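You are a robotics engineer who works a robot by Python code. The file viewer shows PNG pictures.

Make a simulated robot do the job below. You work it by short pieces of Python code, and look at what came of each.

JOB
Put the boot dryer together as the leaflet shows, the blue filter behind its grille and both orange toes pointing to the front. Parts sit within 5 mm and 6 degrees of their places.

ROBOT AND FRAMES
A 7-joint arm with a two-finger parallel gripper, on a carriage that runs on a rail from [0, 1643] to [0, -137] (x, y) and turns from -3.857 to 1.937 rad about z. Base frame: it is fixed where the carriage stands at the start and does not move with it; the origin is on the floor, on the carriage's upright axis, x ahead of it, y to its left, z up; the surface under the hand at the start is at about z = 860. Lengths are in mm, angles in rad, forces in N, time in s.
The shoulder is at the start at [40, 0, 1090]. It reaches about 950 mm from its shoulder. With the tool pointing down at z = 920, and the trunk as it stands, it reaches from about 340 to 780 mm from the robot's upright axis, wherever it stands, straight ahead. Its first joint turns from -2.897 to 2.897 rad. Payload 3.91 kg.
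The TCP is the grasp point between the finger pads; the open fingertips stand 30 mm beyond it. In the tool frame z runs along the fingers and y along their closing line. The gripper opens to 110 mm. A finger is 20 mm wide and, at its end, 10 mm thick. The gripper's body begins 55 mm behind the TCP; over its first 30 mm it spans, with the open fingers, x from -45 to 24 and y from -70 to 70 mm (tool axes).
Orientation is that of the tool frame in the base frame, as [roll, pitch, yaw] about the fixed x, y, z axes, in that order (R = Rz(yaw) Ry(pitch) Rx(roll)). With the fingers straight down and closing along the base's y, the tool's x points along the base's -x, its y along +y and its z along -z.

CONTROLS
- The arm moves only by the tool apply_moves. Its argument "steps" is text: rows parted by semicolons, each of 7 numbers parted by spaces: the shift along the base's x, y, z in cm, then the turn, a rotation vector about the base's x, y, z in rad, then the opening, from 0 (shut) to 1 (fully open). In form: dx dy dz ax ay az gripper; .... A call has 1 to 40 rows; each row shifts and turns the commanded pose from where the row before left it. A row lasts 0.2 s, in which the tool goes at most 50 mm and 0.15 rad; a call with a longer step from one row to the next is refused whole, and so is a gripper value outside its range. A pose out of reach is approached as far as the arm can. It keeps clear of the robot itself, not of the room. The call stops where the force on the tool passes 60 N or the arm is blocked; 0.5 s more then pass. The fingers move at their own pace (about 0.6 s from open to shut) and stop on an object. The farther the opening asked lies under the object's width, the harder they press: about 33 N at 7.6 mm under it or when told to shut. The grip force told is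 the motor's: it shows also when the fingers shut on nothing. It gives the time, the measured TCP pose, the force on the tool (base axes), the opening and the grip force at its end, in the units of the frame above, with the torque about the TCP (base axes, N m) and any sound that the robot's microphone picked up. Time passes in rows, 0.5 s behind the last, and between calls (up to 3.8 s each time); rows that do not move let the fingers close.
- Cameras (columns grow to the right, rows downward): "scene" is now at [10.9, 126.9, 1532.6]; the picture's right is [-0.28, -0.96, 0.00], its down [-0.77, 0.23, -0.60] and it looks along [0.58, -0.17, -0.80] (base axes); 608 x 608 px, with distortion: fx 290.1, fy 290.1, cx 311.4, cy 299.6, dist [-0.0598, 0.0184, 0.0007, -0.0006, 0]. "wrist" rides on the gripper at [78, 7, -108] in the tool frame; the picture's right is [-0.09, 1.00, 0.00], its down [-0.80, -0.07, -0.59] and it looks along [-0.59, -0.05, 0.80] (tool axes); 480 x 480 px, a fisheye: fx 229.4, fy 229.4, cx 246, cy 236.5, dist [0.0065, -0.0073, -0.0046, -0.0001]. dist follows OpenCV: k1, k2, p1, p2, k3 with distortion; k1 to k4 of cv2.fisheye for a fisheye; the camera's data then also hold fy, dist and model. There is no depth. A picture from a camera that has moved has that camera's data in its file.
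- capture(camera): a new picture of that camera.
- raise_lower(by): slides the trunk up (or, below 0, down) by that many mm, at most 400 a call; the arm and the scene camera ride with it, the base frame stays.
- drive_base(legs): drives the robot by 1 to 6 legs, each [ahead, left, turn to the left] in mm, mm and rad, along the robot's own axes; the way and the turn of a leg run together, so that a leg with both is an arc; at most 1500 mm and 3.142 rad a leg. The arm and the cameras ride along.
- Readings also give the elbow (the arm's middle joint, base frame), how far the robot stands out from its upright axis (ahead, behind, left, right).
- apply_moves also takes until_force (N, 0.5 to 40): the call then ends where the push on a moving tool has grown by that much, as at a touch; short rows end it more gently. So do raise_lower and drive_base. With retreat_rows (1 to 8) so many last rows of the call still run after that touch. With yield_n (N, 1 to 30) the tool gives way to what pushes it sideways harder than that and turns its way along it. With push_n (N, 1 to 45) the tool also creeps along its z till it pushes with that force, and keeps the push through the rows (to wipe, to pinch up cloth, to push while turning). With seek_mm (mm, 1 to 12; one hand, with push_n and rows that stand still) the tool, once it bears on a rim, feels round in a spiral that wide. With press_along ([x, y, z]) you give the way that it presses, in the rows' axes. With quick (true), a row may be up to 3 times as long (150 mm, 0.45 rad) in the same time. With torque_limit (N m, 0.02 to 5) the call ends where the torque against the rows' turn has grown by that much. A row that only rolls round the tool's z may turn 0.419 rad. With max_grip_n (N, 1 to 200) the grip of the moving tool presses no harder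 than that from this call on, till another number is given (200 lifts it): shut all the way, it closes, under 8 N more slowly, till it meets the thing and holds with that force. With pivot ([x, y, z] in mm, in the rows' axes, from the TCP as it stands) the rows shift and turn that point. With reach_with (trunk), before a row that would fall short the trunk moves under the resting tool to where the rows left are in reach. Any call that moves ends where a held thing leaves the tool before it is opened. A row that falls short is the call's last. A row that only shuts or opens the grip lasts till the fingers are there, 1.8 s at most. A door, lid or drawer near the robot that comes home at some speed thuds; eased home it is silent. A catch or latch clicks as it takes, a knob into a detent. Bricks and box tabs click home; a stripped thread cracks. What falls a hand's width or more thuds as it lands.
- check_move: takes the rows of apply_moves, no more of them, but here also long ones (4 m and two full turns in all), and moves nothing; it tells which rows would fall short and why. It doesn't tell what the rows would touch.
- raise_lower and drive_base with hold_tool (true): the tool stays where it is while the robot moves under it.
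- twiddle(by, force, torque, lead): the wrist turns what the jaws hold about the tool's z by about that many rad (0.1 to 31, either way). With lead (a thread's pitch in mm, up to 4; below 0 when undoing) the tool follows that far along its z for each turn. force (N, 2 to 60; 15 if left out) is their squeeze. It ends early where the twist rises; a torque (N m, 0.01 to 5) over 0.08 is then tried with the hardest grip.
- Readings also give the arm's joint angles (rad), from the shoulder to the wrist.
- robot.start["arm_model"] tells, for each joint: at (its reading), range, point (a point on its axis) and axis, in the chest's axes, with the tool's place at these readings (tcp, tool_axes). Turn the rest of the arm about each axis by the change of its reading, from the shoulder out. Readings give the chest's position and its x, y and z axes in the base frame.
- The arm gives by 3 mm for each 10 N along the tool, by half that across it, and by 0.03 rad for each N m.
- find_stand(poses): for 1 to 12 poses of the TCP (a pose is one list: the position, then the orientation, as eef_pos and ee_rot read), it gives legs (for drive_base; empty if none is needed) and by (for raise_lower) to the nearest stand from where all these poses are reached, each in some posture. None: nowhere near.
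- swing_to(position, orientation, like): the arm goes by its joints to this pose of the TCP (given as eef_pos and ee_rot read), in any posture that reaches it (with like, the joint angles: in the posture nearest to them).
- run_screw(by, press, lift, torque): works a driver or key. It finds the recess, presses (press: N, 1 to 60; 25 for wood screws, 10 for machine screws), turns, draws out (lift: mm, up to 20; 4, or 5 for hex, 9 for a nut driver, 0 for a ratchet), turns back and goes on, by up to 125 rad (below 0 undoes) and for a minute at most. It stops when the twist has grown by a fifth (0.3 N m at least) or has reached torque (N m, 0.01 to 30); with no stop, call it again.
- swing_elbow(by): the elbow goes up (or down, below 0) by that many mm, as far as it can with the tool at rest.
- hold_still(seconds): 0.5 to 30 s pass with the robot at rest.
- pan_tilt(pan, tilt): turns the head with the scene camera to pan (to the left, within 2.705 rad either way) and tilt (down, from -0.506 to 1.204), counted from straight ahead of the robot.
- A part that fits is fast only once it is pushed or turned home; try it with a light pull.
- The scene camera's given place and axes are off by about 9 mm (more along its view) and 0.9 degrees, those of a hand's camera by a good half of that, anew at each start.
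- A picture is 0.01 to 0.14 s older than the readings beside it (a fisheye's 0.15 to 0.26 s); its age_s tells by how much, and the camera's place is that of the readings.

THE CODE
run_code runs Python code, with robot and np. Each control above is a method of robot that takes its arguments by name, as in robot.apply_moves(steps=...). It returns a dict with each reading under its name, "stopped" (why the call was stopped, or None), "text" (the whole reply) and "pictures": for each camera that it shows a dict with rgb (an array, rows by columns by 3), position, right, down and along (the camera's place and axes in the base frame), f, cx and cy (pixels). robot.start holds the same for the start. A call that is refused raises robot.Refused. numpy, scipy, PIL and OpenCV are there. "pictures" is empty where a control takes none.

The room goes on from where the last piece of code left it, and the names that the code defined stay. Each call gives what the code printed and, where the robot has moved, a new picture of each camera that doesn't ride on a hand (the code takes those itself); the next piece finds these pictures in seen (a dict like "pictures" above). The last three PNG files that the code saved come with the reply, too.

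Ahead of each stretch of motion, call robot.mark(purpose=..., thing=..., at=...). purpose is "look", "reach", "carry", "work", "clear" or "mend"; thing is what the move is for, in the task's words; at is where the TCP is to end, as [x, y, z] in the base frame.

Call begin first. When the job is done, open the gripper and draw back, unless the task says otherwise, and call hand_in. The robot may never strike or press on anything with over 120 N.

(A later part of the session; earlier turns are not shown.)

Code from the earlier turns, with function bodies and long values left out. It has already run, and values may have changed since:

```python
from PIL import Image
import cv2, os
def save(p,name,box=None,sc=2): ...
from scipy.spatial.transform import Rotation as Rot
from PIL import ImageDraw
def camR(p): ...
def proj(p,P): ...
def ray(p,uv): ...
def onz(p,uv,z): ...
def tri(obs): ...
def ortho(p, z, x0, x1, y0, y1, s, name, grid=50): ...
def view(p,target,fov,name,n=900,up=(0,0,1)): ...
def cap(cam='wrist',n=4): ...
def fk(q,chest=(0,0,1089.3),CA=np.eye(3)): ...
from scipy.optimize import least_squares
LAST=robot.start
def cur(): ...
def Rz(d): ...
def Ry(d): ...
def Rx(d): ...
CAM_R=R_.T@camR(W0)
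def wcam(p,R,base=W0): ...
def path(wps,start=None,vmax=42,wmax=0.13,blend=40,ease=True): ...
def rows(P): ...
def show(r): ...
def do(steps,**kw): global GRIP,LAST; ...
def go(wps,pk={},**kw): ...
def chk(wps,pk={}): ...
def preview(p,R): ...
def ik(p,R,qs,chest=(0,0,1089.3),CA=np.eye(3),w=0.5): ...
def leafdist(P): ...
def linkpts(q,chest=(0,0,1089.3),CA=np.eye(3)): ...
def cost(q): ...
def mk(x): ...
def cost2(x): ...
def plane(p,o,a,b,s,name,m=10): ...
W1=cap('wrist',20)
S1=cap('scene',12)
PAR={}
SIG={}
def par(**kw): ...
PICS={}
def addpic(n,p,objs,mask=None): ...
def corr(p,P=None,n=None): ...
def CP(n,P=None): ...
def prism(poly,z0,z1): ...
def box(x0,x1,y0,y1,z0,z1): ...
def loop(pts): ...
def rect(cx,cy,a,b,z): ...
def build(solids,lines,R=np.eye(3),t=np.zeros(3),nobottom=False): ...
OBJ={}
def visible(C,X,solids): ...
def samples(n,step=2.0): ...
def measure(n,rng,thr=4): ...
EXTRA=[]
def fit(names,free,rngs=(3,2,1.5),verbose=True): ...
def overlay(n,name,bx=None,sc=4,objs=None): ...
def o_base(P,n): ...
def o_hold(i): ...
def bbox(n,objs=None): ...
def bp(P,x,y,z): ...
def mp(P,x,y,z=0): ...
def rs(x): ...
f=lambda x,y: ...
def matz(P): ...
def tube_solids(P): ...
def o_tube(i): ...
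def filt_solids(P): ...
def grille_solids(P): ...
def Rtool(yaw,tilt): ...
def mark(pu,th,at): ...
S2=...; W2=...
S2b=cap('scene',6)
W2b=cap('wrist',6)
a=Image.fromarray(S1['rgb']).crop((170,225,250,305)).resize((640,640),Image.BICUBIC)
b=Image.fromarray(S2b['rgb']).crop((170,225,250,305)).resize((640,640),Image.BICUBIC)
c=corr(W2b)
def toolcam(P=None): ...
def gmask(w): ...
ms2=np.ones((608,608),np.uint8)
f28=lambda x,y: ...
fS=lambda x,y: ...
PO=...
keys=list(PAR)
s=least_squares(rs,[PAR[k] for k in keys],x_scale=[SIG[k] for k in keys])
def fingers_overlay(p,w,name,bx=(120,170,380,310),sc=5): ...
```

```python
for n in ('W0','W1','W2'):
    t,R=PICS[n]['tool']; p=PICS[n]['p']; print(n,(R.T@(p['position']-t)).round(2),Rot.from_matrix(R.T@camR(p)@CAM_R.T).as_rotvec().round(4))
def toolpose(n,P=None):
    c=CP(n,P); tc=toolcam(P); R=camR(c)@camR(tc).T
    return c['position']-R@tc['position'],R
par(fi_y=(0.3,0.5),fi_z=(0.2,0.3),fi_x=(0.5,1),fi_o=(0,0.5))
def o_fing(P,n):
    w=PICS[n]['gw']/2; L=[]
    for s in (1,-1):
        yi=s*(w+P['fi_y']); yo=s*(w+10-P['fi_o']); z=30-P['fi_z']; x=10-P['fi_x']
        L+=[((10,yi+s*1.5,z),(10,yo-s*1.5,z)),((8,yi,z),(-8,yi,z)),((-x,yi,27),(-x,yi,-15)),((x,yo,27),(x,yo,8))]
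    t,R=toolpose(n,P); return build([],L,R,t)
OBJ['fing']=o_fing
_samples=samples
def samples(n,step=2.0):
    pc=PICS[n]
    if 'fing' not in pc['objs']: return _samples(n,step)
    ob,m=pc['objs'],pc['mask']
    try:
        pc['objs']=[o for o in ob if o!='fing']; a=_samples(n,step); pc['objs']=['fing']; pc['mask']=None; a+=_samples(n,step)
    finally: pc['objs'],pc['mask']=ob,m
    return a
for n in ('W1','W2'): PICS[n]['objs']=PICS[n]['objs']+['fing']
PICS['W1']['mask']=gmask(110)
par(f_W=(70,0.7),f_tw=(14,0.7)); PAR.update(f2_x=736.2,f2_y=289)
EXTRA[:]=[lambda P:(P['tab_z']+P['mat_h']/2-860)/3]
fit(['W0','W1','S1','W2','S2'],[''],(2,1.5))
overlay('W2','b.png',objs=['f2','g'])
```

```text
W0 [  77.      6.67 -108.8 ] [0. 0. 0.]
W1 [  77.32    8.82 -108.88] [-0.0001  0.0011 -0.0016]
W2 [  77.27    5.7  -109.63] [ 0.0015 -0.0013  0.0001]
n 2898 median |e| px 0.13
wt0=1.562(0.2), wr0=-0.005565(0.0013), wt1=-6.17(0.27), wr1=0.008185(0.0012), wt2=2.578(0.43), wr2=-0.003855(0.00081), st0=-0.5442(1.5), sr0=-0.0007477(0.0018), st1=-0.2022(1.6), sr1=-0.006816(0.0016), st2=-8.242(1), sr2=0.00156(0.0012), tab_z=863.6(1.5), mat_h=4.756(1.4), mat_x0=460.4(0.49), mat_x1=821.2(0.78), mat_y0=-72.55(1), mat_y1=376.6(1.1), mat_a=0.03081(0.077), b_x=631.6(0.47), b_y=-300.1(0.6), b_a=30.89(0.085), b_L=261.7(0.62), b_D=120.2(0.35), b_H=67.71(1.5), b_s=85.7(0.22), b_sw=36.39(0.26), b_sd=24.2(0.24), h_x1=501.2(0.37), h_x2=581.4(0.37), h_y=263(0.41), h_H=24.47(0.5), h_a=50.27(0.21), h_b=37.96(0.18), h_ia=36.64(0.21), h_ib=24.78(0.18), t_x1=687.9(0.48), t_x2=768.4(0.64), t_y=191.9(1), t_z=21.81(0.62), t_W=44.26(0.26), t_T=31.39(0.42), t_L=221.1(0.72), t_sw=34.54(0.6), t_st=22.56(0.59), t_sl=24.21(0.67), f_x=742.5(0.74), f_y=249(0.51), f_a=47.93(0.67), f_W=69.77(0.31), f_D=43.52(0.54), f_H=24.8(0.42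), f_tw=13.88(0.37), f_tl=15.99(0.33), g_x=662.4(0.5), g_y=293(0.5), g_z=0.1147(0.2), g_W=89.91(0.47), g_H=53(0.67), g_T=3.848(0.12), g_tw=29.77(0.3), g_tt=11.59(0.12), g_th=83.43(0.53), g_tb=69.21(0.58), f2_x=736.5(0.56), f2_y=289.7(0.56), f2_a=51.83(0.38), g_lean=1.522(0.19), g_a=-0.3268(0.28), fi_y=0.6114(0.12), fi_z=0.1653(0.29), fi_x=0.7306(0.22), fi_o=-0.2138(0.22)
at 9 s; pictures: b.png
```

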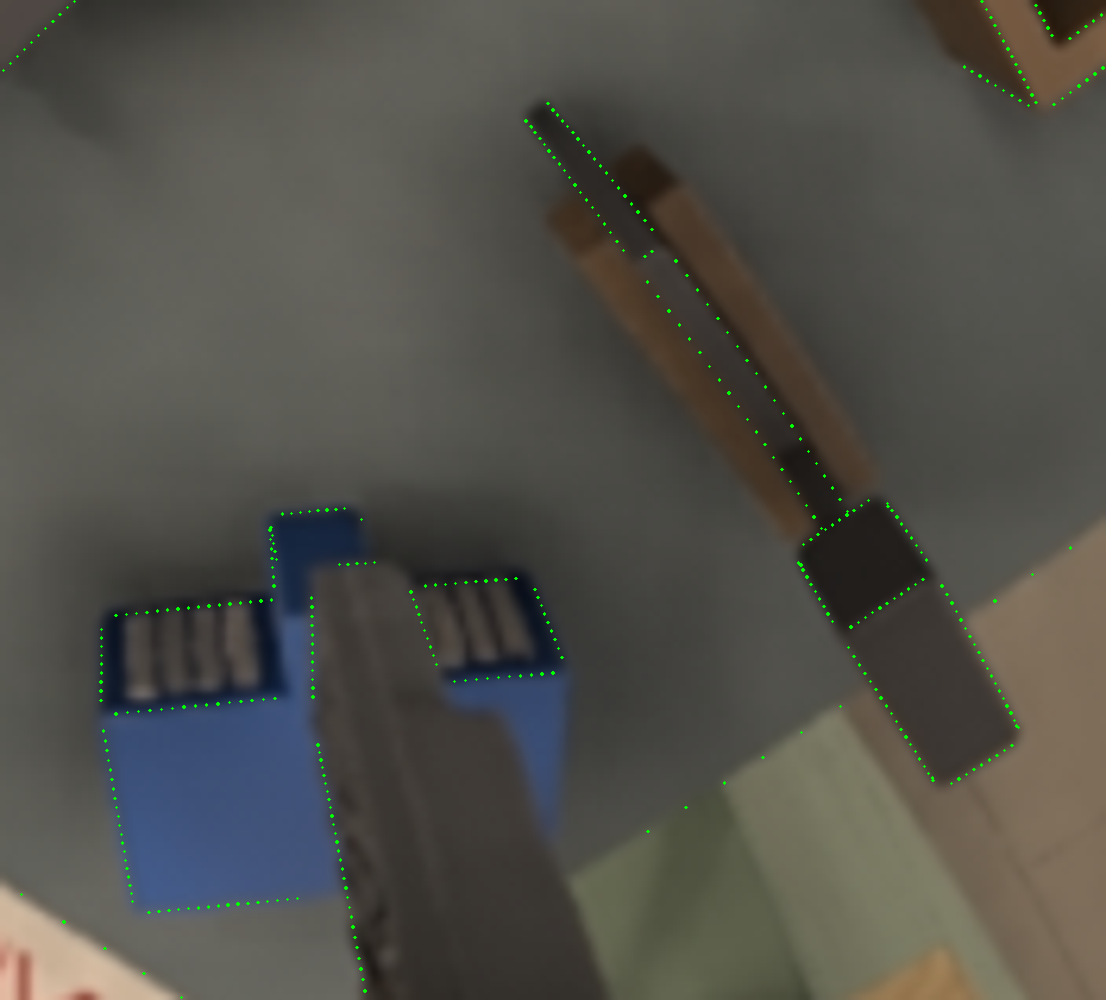

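```python
for n in PICS:
    for i in range(3): SIG[f'{n}_t{i}']=0.6; SIG[f'{n}_r{i}']=0.001
_addpic=addpic
def addpic(n,p,objs,mask=None):
    _addpic(n,p,objs,mask)
    for i in range(3): SIG[f'{n}_t{i}']=0.6; SIG[f'{n}_r{i}']=0.001
Rg=Rtool(PAR['f2_a'],6)
tip=np.array([PAR['f2_x'],PAR['f2_y'],matz(PAR)+10])+Rz(PAR['f2_a'])@[-12.5,0,0]
pg=tip-30*Rg[:,2]; pre=pg-27*Rg[:,2]; st=toolpose('W2'); print(pg,pre,st[0])
wp=[(pre,Rg,0.33),(pg,Rg,0.33)]; pk=dict(start=st,vmax=16,blend=8)
r=chk(wp,pk)
if 'every row' in r['text']:
    mark('reach','blue filter',pg)
    go(wp,pk)
    W3=cap('wrist',8); addpic('W3',W3,['mat','h2','t1','t2','f2','g','fing'],gmask(LAST['gripper_width']))
    fit(['W3'],['W3_'],(3,2)); print(toolpose('W3')[0])
    overlay('W3','a.png',(0,0,480,340),2.8)
```

```text
[726.81301887 277.36785953 908.19615247] [725.06872986 275.14915374 935.04824364] [732.76252327 236.95311635 963.374058  ]
6 rows
every row is in reach
{'stopped': None, 'time_s': 10.2, 'eef_pos': [725.8, 276.4, 908.2], 'ee_rot': [-3.14, 0.103, -2.239], 'ft_force': [-0.5, -0.1, 0.0], 'ft_torque': [0.01, -0.02, 0.04], 'gripper_width': 36.2, 'finger_force': 0.1, 'joint angles': [-0.178, 1.262, 0.614, 0.691, -0.569, 1.21, -0.346], 'elbow': [404.4, 86.6, 1176.8], 'chest position': [0.2, -0.1, 1089.3]}
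  TEXT: ["joints allow a turn about the tool's z of: [3.491, -2.793]"]
n 654 median |e| px 0.30

[728.18216634 276.33121381 910.0353634 ]
at 10 s; pictures: scene, a.png
```

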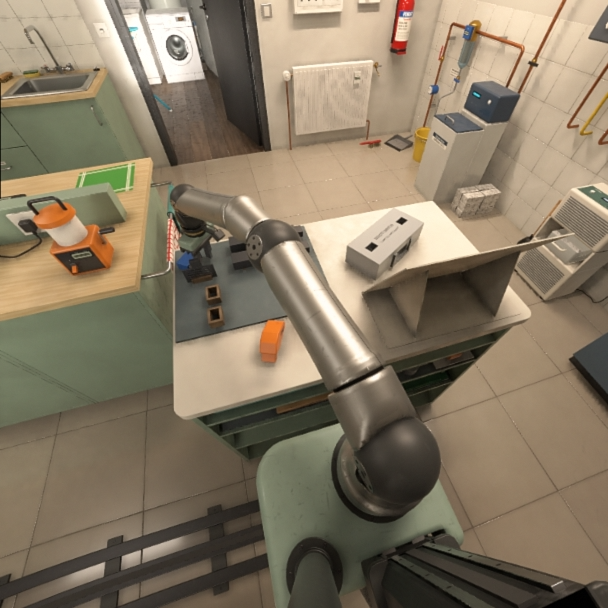

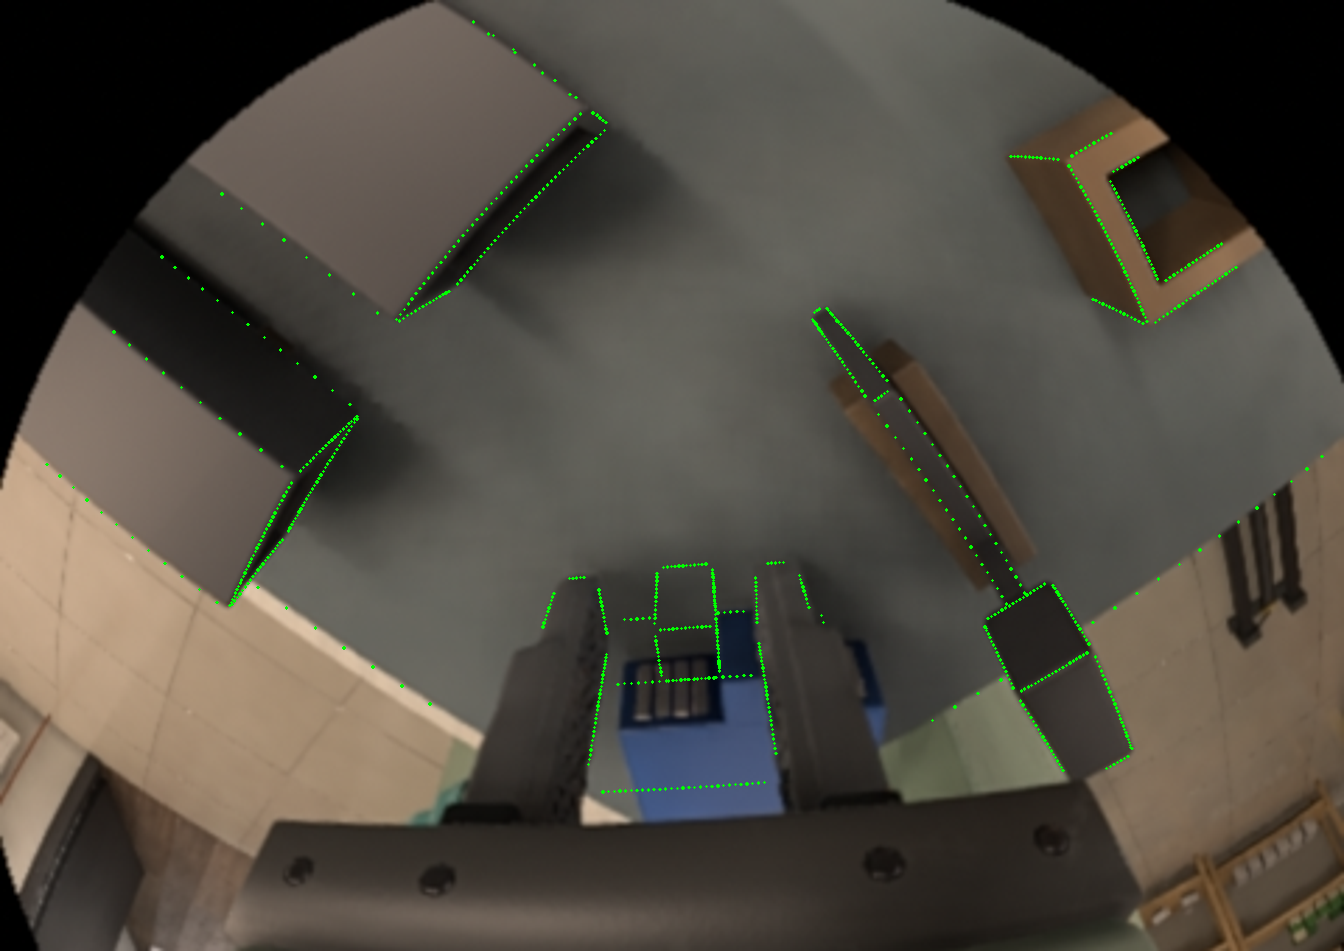

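```python
W3b=cap('wrist',8); addpic('W3b',W3b,['mat','h2','t1','t2','f3','g','fing'],gmask(LAST['gripper_width']))
c=CP('W3')
A=onz(c,f28(619,728),matz(PAR)+25); B=onz(c,f28(884,706),matz(PAR)+25); print(A,B,(A+B)/2,np.degrees(np.arctan2(*(B-A)[1::-1]))-90)
par(f3_x=((A+B)[0]/2,5),f3_y=((A+B)[1]/2,5),f3_a=(np.degrees(np.arctan2(*(B-A)[1::-1]))-90,3))
OBJ['f3']=lambda P,n: build(filt_solids(P),[],Rz(P['f3_a']),np.array([P['f3_x'],P['f3_y'],matz(P)]))
PICS['W3']['objs']=PICS['W3b']['objs']
fit(['W0','W1','S1','W2','S2','W3'],[''],(2,1.5)); print(toolpose('W3')[0])
overlay('W3b','a.png',(0,0,480,340),2.8)
S3=cap('scene',4); save(S3,'b.png',(160,215,250,305),9)
```

```text
[761.85974897 289.56507177 893.36049561] [706.80375373 331.12623036 893.36049561] [734.33175135 310.34565106 893.36049561] 52.951250831886966
n 3626 median |e| px 0.13
wt0=1.614(0.19), wr0=-0.004574(0.0013), wt1=-6.084(0.27), wr1=0.007994(0.0012), wt2=3.042(0.42), wr2=-0.004373(0.00085), st0=-1.346(1.5), sr0=-0.00102(0.0018), st1=0.5858(1.7), sr1=-0.005764(0.0016), st2=-8.618(1.2), sr2=0.0006092(0.0013), tab_z=862.2(1.5), mat_h=4.33(1.4), mat_x0=460.1(0.55), mat_x1=821.1(0.76), mat_y0=-73.27(1), mat_y1=376.8(1.1), mat_a=0.05521(0.074), b_x=631.4(0.57), b_y=-300.3(0.73), b_a=30.91(0.087), b_L=261.9(0.67), b_D=120.3(0.36), b_H=68.32(1.5), b_s=85.79(0.23), b_sw=36.45(0.26), b_sd=24.2(0.25), h_x1=500.8(0.41), h_x2=581.2(0.38), h_y=263.4(0.45), h_H=24.73(0.45), h_a=50.31(0.2), h_b=37.9(0.14), h_ia=36.87(0.19), h_ib=25.03(0.14), t_x1=687.7(0.48), t_x2=768.1(0.62), t_y=191.7(0.98), t_z=22.39(0.54), t_W=43.92(0.21), t_T=31.68(0.36), t_L=221.1(0.7), t_sw=34.34(0.59), t_st=22.83(0.58), t_sl=24.35(0.66), f_x=741.2(0.68), f_y=248.8(0.53), f_a=48.22(0.71), f_W=69.24(0.28), f_D=43.23(0.48), f_H=26.6(0.23), f_tw=14.44(0.32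), f_tl=14.69(0.23), g_x=661.8(0.46), g_y=293.6(0.51), g_z=0.1657(0.2), g_W=89.54(0.44), g_H=52.76(0.51), g_T=3.902(0.097), g_tw=29.96(0.23), g_tt=11.65(0.074), g_th=83.69(0.45), g_tb=69.17(0.47), f2_x=735.5(0.54), f2_y=289.1(0.55), f2_a=51.34(0.43), g_lean=1.706(0.14), g_a=-0.1523(0.19), fi_y=0.4621(0.1), fi_z=0.1702(0.3), fi_x=0.8535(0.22), fi_o=-0.148(0.2), f3_x=734.1(0.58), f3_y=310.6(0.59), f3_a=52.73(0.45)
[727.76294402 276.35507784 909.05999278]
at 10 s; pictures: a.png, b.png
```

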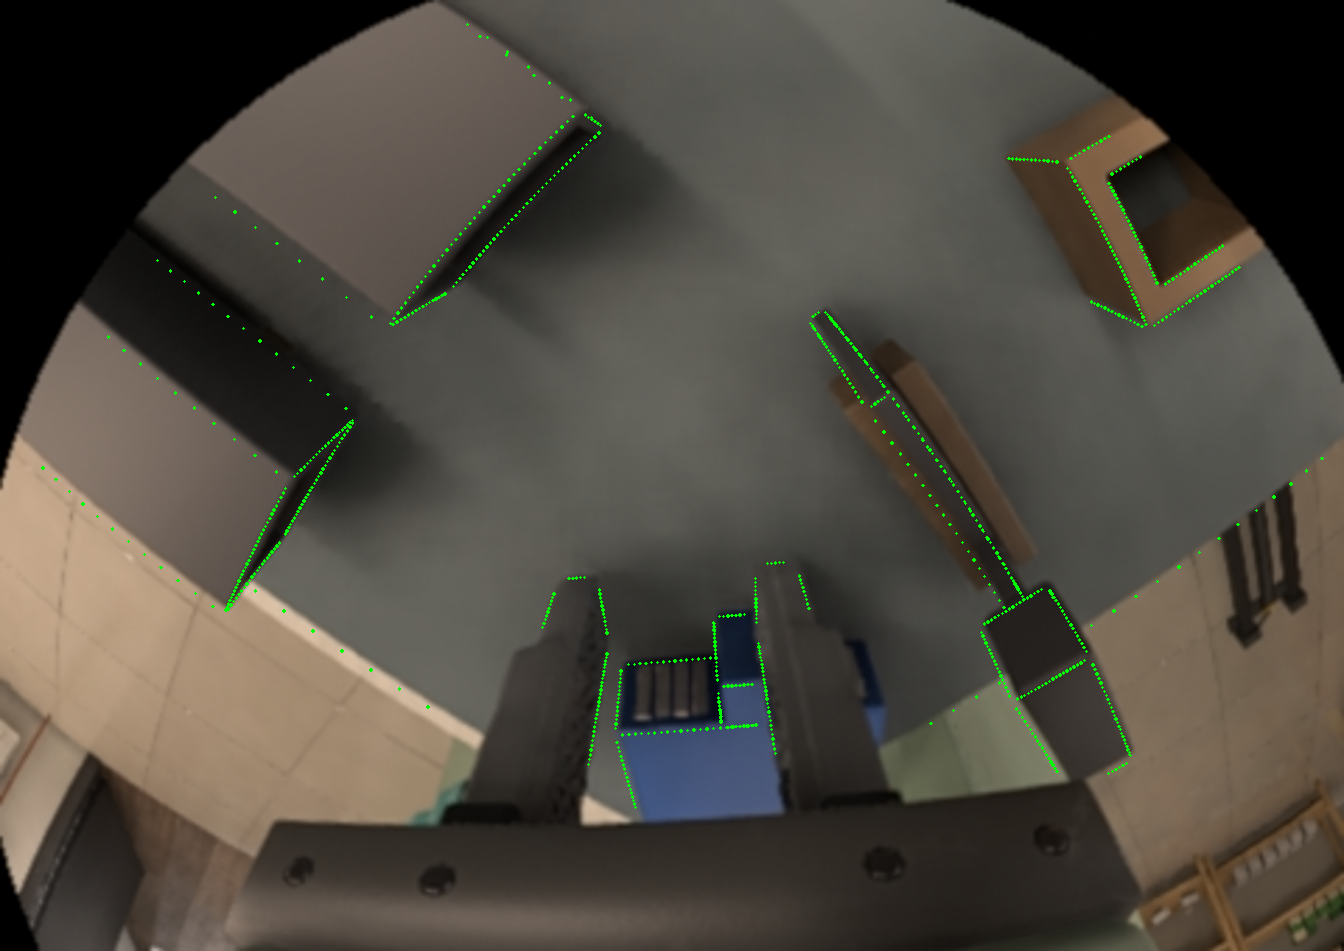

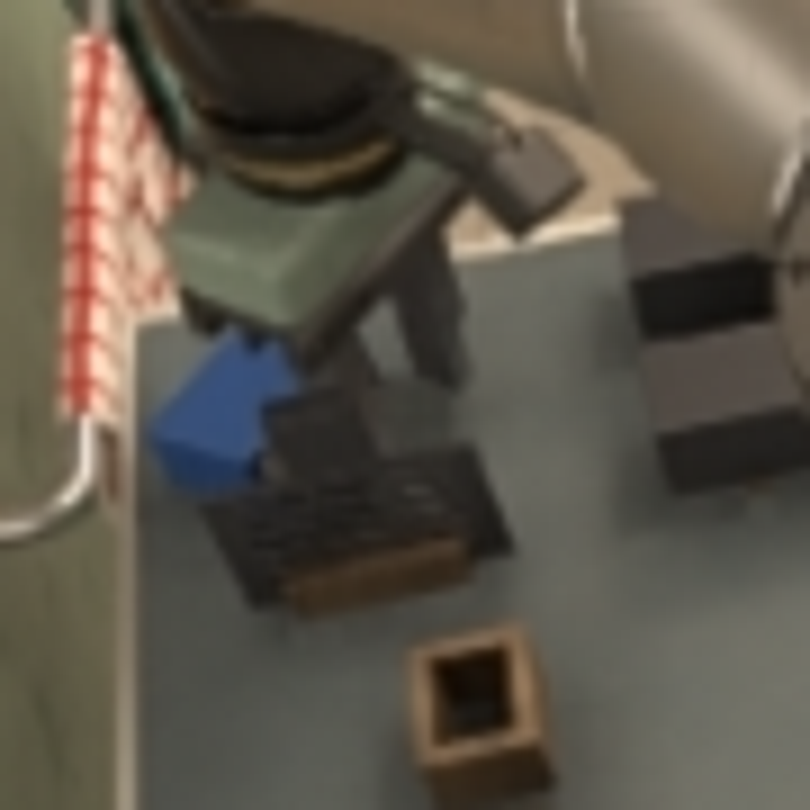

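```python
Rg=Rtool(PAR['f3_a'],6); F=Rz(PAR['f3_a'])
tip=np.array([PAR['f3_x'],PAR['f3_y'],matz(PAR)+10])+F@[-12,0,0]
pg=tip-30*Rg[:,2]; st=toolpose('W3'); d=F.T@(pg-st[0]); print(pg,d)
wp=[(st[0]+F@[0,d[1]*0.85,d[2]],Rg,0.33),(pg,Rg,0.33)]; pk=dict(start=st,vmax=8,blend=4)
r=chk(wp,pk)
if 'every row' in r['text']:
    mark('reach','blue filter',pg)
    go(wp,pk)
    W4=cap('wrist',6); addpic('W4',W4,['mat','h2','t1','t2','f3','g','fing'],gmask(LAST['gripper_width']))
    fit(['W4'],['W4_'],(3,2)); print(toolpose('W4')[0])
    overlay('W4','a.png',(0,0,480,340),2.8)
```

```text
[724.89622779 298.52243701 906.35892761] [15.90415891 15.70565514 -2.70106517]
5 rows
every row is in reach
{'stopped': None, 'time_s': 11.6, 'eef_pos': [723.9, 299.1, 906.7], 'ee_rot': [-3.141, 0.103, -2.224], 'ft_force': [-0.2, -0.3, -0.7], 'ft_torque': [0.01, 0.0, -0.03], 'gripper_width': 36.2, 'finger_force': 0.0, 'joint angles': [-0.225, 1.292, 0.611, 0.625, -0.567, 1.236, -0.349], 'elbow': [399.4, 104.9, 1164.7], 'chest position': [0.2, -0.1, 1089.3]}
  TEXT: ["joints allow a turn about the tool's z of: [3.491, -2.793]"]
n 774 median |e| px 0.29

[723.00296172 297.64391209 904.78873855]
at 12 s; pictures: scene, a.png
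```

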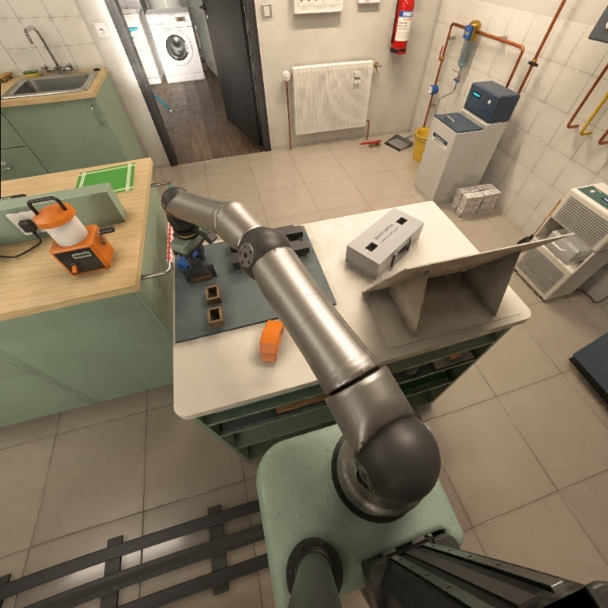

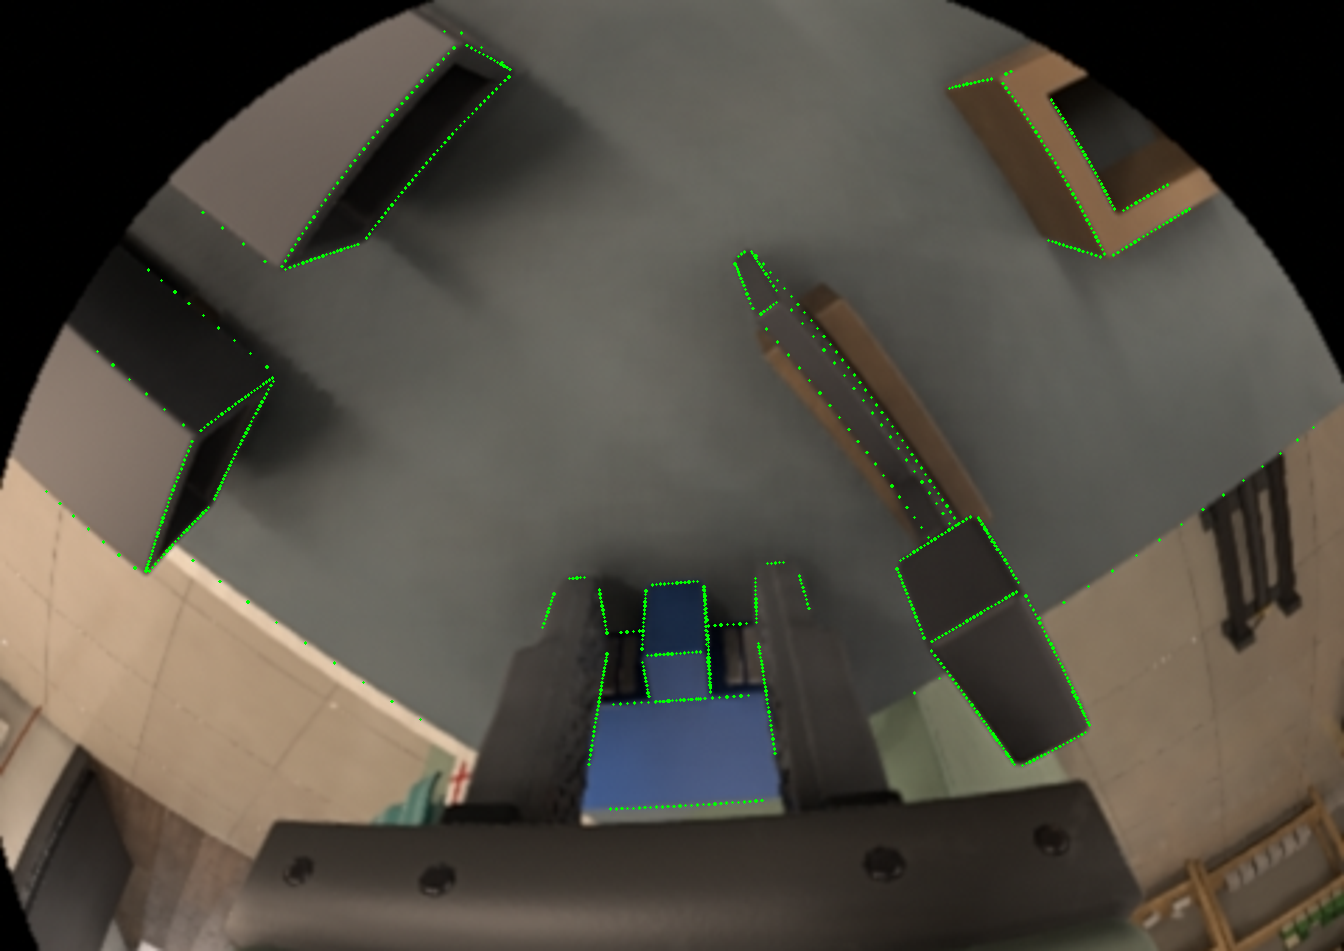

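```python
cS=CP('S2'); c1=CP('W1'); c0=CP('W0')
f22=lambda x,y:np.array([x,y])/2.2-.5
fs2=lambda x,y:np.array([335+x/10-.5,195+y/10-.5])
print('top near',tri([(cS,fs2(708,735)),(c1,f22(160,132))]))
print('bot near',tri([(cS,fs2(275,968)),(c1,f22(606,33)),(c0,f22(203,325))]))
print('bot far',onz(c1,f22(680,490),864))
v=ray(cS,(574.3,233.2))[0]; print('top far',cS['position']+v*(-568-cS['position'][1])/v[1])
def facepic(n,name,off=0,s=8):
    o=bp(PAR,-PAR['b_D']/2-off,70,80); im=plane(CP(n),o,Rz(PAR['b_a'])@[0,-140,0],np.array([0,0,-90.]),s,name,m=0)
    im=Image.fromarray(im); d=ImageDraw.Draw(im,'RGBA')
    for y in range(-70,71,10): d.line([((70-y)*s,0),((70-y)*s,im.height)],fill=(0,255,255,60)); d.text(((70-y)*s+2,2),str(y),fill='red')
    for z in range(-10,81,10): d.line([(0,(80-z)*s),(im.width,(80-z)*s)],fill=(0,255,255,60)); d.text((2,(80-z)*s),str(z),fill='red')
    im.save(name)
facepic('S2','a.png')
```

```text
top near (array([ 329.29238526, -155.35729078, 1121.00383135]), [array([0.1, 0. ]), array([ 0. , -0.1])])
bot near (array([ 481.28144966, -160.58881021,  861.21162792]), [array([-0.6,  0.1]), array([-1.3,  1.2]), array([0.2, 1.1])])
bot far [ 471.85694684 -591.75191722  864.        ]
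top far [ 312.80279674 -568.         1129.46621686]
at 12 s; pictures: a.png
```

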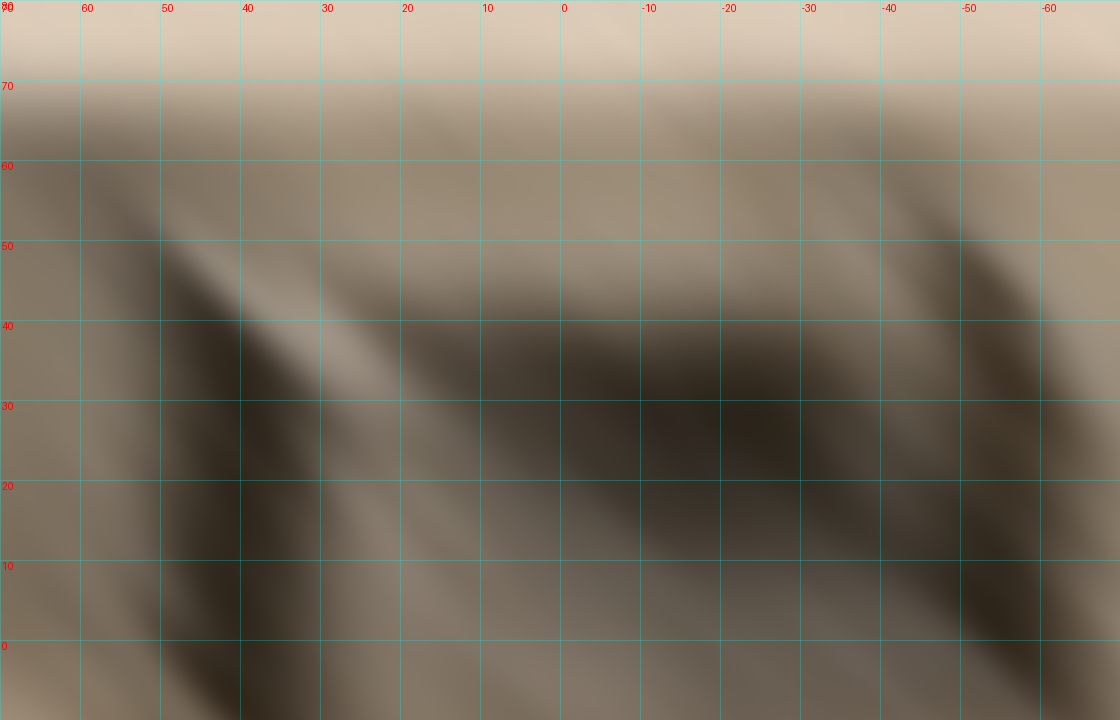

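```python
LEAF=np.array([[481,-157,862],[481,-579,862],[329,-579,1122],[329,-157,1122]],float)
mark('reach','blue filter',pg)
r=do('0 0 0 0 0 0 0')
W5=cap('wrist',4); save(W5,'a.png',(130,170,360,310),5)
if 9<r['gripper_width']<16:
    st=toolpose('W4'); Ri=Rtool(PAR['b_a'],6)
    hov=bp(PAR,-PAR['b_D']/2-14-44-17,0,14+112+39); print(hov)
    wp=[(st[0]+[-8,-6,70],None,0),(np.array([660,170,1020]),Rtool(46,6),0),(hov,Ri,0)]; pk=dict(start=st,vmax=40,blend=40)
    if 'every row' in chk(wp,pk)['text']:
        mark('carry','blue filter',bp(PAR,-PAR['b_D']/2-17,0,14+39))
        go(wp,pk)
        W6=cap('wrist',12); S6=cap('scene',4); addpic('W6',W6,['base'],gmask(LAST['gripper_width']))
        save(W6,'b.png',None,2.2); facepic('W6','c.png')
```

```text
{'stopped': None, 'time_s': 12.1, 'eef_pos': [723.8, 299.2, 906.7], 'ee_rot': [-3.141, 0.102, -2.226], 'ft_force': [-0.5, 0.0, 0.2], 'ft_torque': [-0.02, -0.03, -0.01], 'gripper_width': 12.8, 'finger_force': 33.5, 'joint angles': [-0.225, 1.292, 0.611, 0.623, -0.567, 1.237, -0.349], 'elbow': [401.0, 106.3, 1163.2], 'chest position': [0.2, -0.1, 1089.3]}
  TEXT: ['mean force: [-0.42, -0.05, 0.15]', "joints allow a turn about the tool's z of: [3.491, -2.793]"]
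[ 515.4563174  -369.69874835 1027.19300173]
21 rows
every row is in reach
{'stopped': None, 'time_s': 16.8, 'eef_pos': [515.4, -369.4, 1027.8], 'ee_rot': [3.14, 0.102, -2.595], 'ft_force': [-0.5, 0.7, -0.8], 'ft_torque': [-0.04, 0.01, 0.0], 'gripper_width': 12.8, 'finger_force': 32.6, 'joint angles': [1.11, 0.745, 0.67, 1.408, -0.386, 1.094, -0.962], 'elbow': [184.2, -239.4, 1351.7], 'chest position': [0.2, 0.1, 1089.0]}
  TEXT: ["joints allow a turn about the tool's z of: [4.712, -2.443]"]
at 17 s; pictures: scene, a.png, b.png, c.png
```

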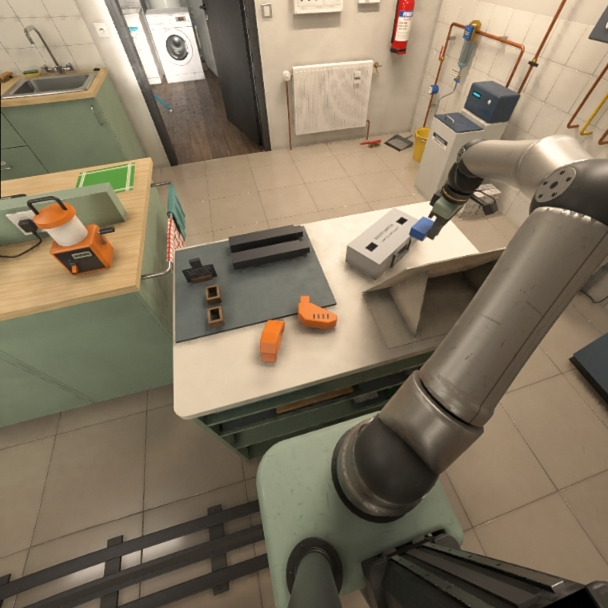

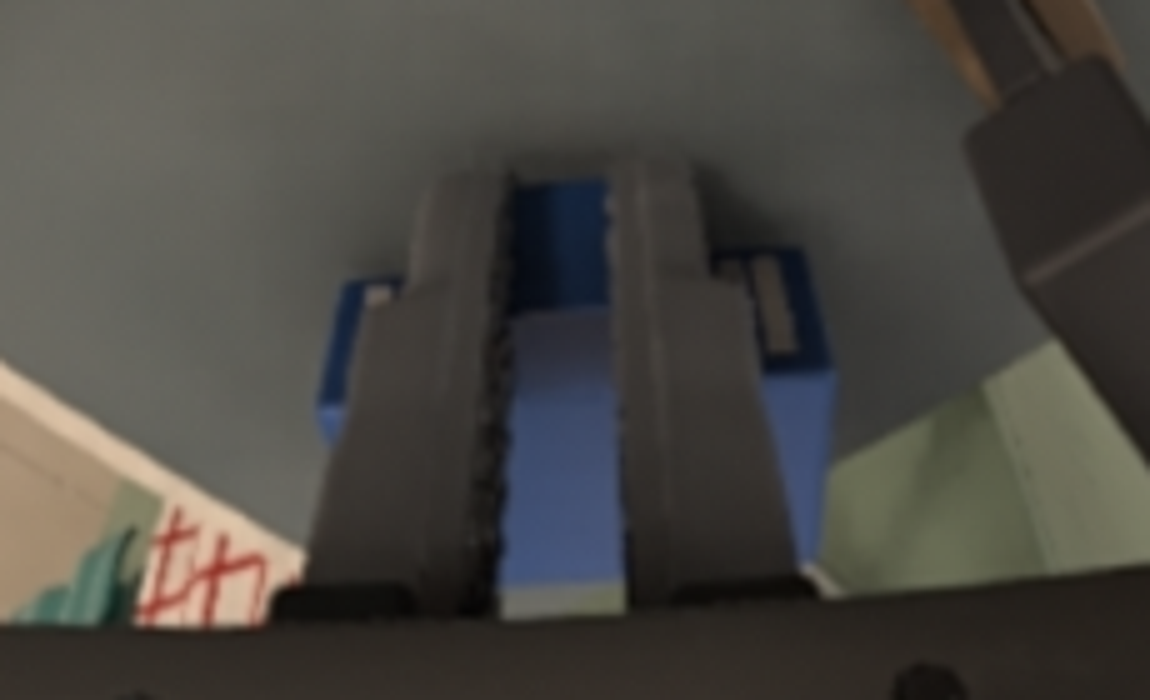

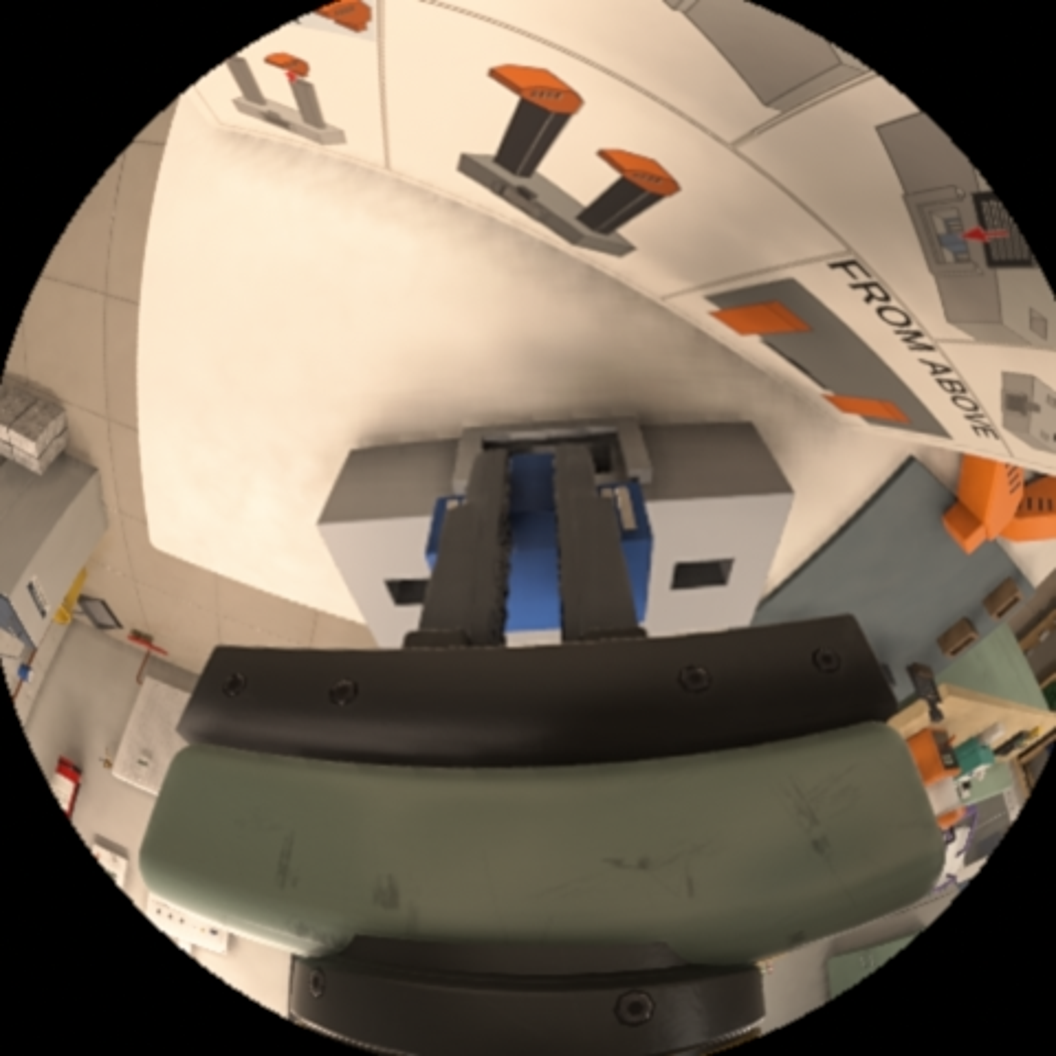

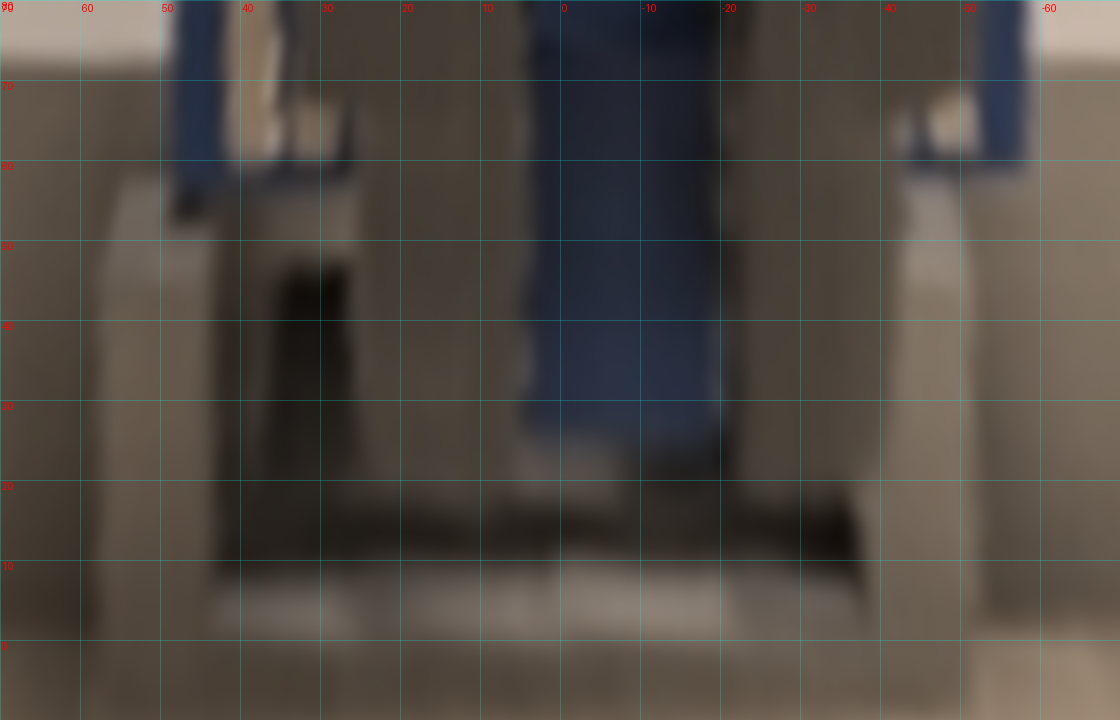

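```python
HELD={}
def held(name,solids,t0,R0,lines=None,st=(2,0.4,2),sr=(0.01,0.04,0.01)):
    HELD[name]=(t0,R0)
    for i in range(3): par(**{f'{name}_t{i}':(0,st[i]),f'{name}_r{i}':(0,sr[i])})
    def o(P,n):
        t,R=toolpose(PICS[n].get('hand',n),P); a,B=heldpose(name,P)
        return build(solids(P),lines(P) if lines else [],R@B,t+R@a)
    OBJ[name]=o
def heldpose(name,P=None):
    P=P or PAR; t0,R0=HELD[name]
    return t0+[P[f'{name}_t{i}'] for i in range(3)], Rot.from_rotvec([P[f'{name}_r{i}'] for i in range(3)]).as_matrix()@R0
t,R=toolpose('W4'); t0=R.T@(np.array([PAR['f3_x'],PAR['f3_y'],matz(PAR)])-t); print(t0); t0[1]=0
held('hf',filt_solids,t0,Rtool(0,6).T)
def base_front(P):
    x=-P['b_D']/2; w=P['bs_w']/2
    L=loop([(x,-w,P['bs_z0']),(x,w,P['bs_z0']),(x,w,P['bs_z1']),(x,-w,P['bs_z1'])])
    S=[box(x-P['br_d'],x,s*P['br_i'],s*P['br_o'],0,P['br_h']) for s in (1,-1)]
    return S,L
par(bs_w=(72,2),bs_z0=(15.5,3),bs_z1=(44,3),br_d=(9,2),br_i=(39,2),br_o=(53,2),br_h=(54,4))
OBJ['front']=lambda P,n: build(*base_front(P),Rz(P['b_a']),np.array([P['b_x'],P['b_y'],P['tab_z']]),True)
PICS['W6']['objs']=['base','hf']
ms6=np.ones((608,608),np.uint8); cv2.fillPoly(ms6,[np.array([[425,200],[470,130],[608,130],[608,608],[310,608],[360,288],[402,266],[440,245],[424,238],[433,222]])],0)
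addpic('S6',S6,['base','hf','mat','t1','t2','h1','h2','g'],ms6); PICS['S6']['hand']='W6'
fit(['W6'],['W6_','hf_'],(3,2))
PICS['W6']['objs']=['base','hf','front']; PICS['W1']['objs']=['base','front','fing']
fit(['W0','W1','S1','W2','W3','W4','W6','S6'],[''],(2,1.5))
overlay('W6','a.png',(135,175,370,300),6); facepic('W6','b.png'); overlay('S6','c.png',(340,195,460,285),10)
print(toolpose('W6')[0],heldpose('hf')[0])
```

```text
[-12.92860441  -0.97741017  39.81791571]
n 206 median |e| px 0.14
hf_t0=1.138(0.41), hf_r0=-0.003093(0.0081), hf_t1=0.2479(0.15), hf_r1=0.01718(0.0088), hf_t2=-0.3202(0.52), hf_r2=0.008271(0.0076)
n 4902 median |e| px 0.15
wt0=1.708(0.16), wr0=-0.002348(0.0011), wt1=-5.72(0.25), wr1=0.007357(0.00099), wt2=2.894(0.39), wr2=-0.004422(0.00075), st0=-2.832(1.4), sr0=-0.002773(0.0016), st1=-2.186(1.4), sr1=-0.005107(0.0016), st2=-7.361(1), sr2=-0.0002625(0.0011), tab_z=862.5(1.2), mat_h=5.025(1.1), mat_x0=460.9(0.5), mat_x1=820.6(0.63), mat_y0=-72.68(0.88), mat_y1=376.5(0.92), mat_a=0.05209(0.063), b_x=631.1(0.43), b_y=-298.3(0.44), b_a=30.89(0.073), b_L=260.8(0.45), b_D=119.8(0.29), b_H=69.91(1.2), b_s=85.45(0.16), b_sw=36.32(0.21), b_sd=24.08(0.22), h_x1=501.4(0.36), h_x2=581.5(0.33), h_y=263.4(0.37), h_H=24.99(0.4), h_a=50.08(0.18), h_b=37.76(0.12), h_ia=36.85(0.17), h_ib=25.06(0.12), t_x1=687.3(0.4), t_x2=767.2(0.52), t_y=191.9(0.84), t_z=23.01(0.47), t_W=43.17(0.15), t_T=31.86(0.28), t_L=220.6(0.64), t_sw=34.12(0.52), t_st=22.78(0.51), t_sl=23.87(0.63), f_x=741(0.58), f_y=248.7(0.47), f_a=48.52(0.71), f_W=68.86(0.22), f_D=42.74(0.3), f_H=26.76(0.17), f_tw=14.22(0.12), f_tl=14.33(0.15), g_x=661.8(0.37), g_y=293.4(0.43), g_z=0.1591(0.19), g_W=89.47(0.4), g_H=53.03(0.43), g_T=3.925(0.084), g_tw=29.7(0.18), g_tt=11.63(0.058), g_th=83.73(0.4), g_tb=69.15(0.42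), f2_x=735.3(0.44), f2_y=288.7(0.46), f2_a=51.58(0.4), g_lean=1.871(0.096), g_a=-0.03494(0.12), fi_y=0.4585(0.092), fi_z=0.1777(0.29), fi_x=0.8694(0.21), fi_o=-0.1895(0.2), f3_x=733.8(0.44), f3_y=310(0.46), f3_a=52.93(0.31), hf_t0=2.013(0.39), hf_r0=-0.00319(0.0069), hf_t1=0.09017(0.14), hf_r1=-0.003426(0.012), hf_t2=-0.5166(0.65), hf_r2=-0.009022(0.0062), bs_w=72.74(1.5), bs_z0=13.11(1.3), bs_z1=43.71(1.2), br_d=9.537(0.26), br_i=39.89(0.24), br_o=52.25(0.18), br_h=54.34(1.2)
[ 517.27097145 -371.46154557 1029.90448865] [-10.91564892   0.09016689  39.30132035]
at 17 s; pictures: a.png, b.png, c.png
```

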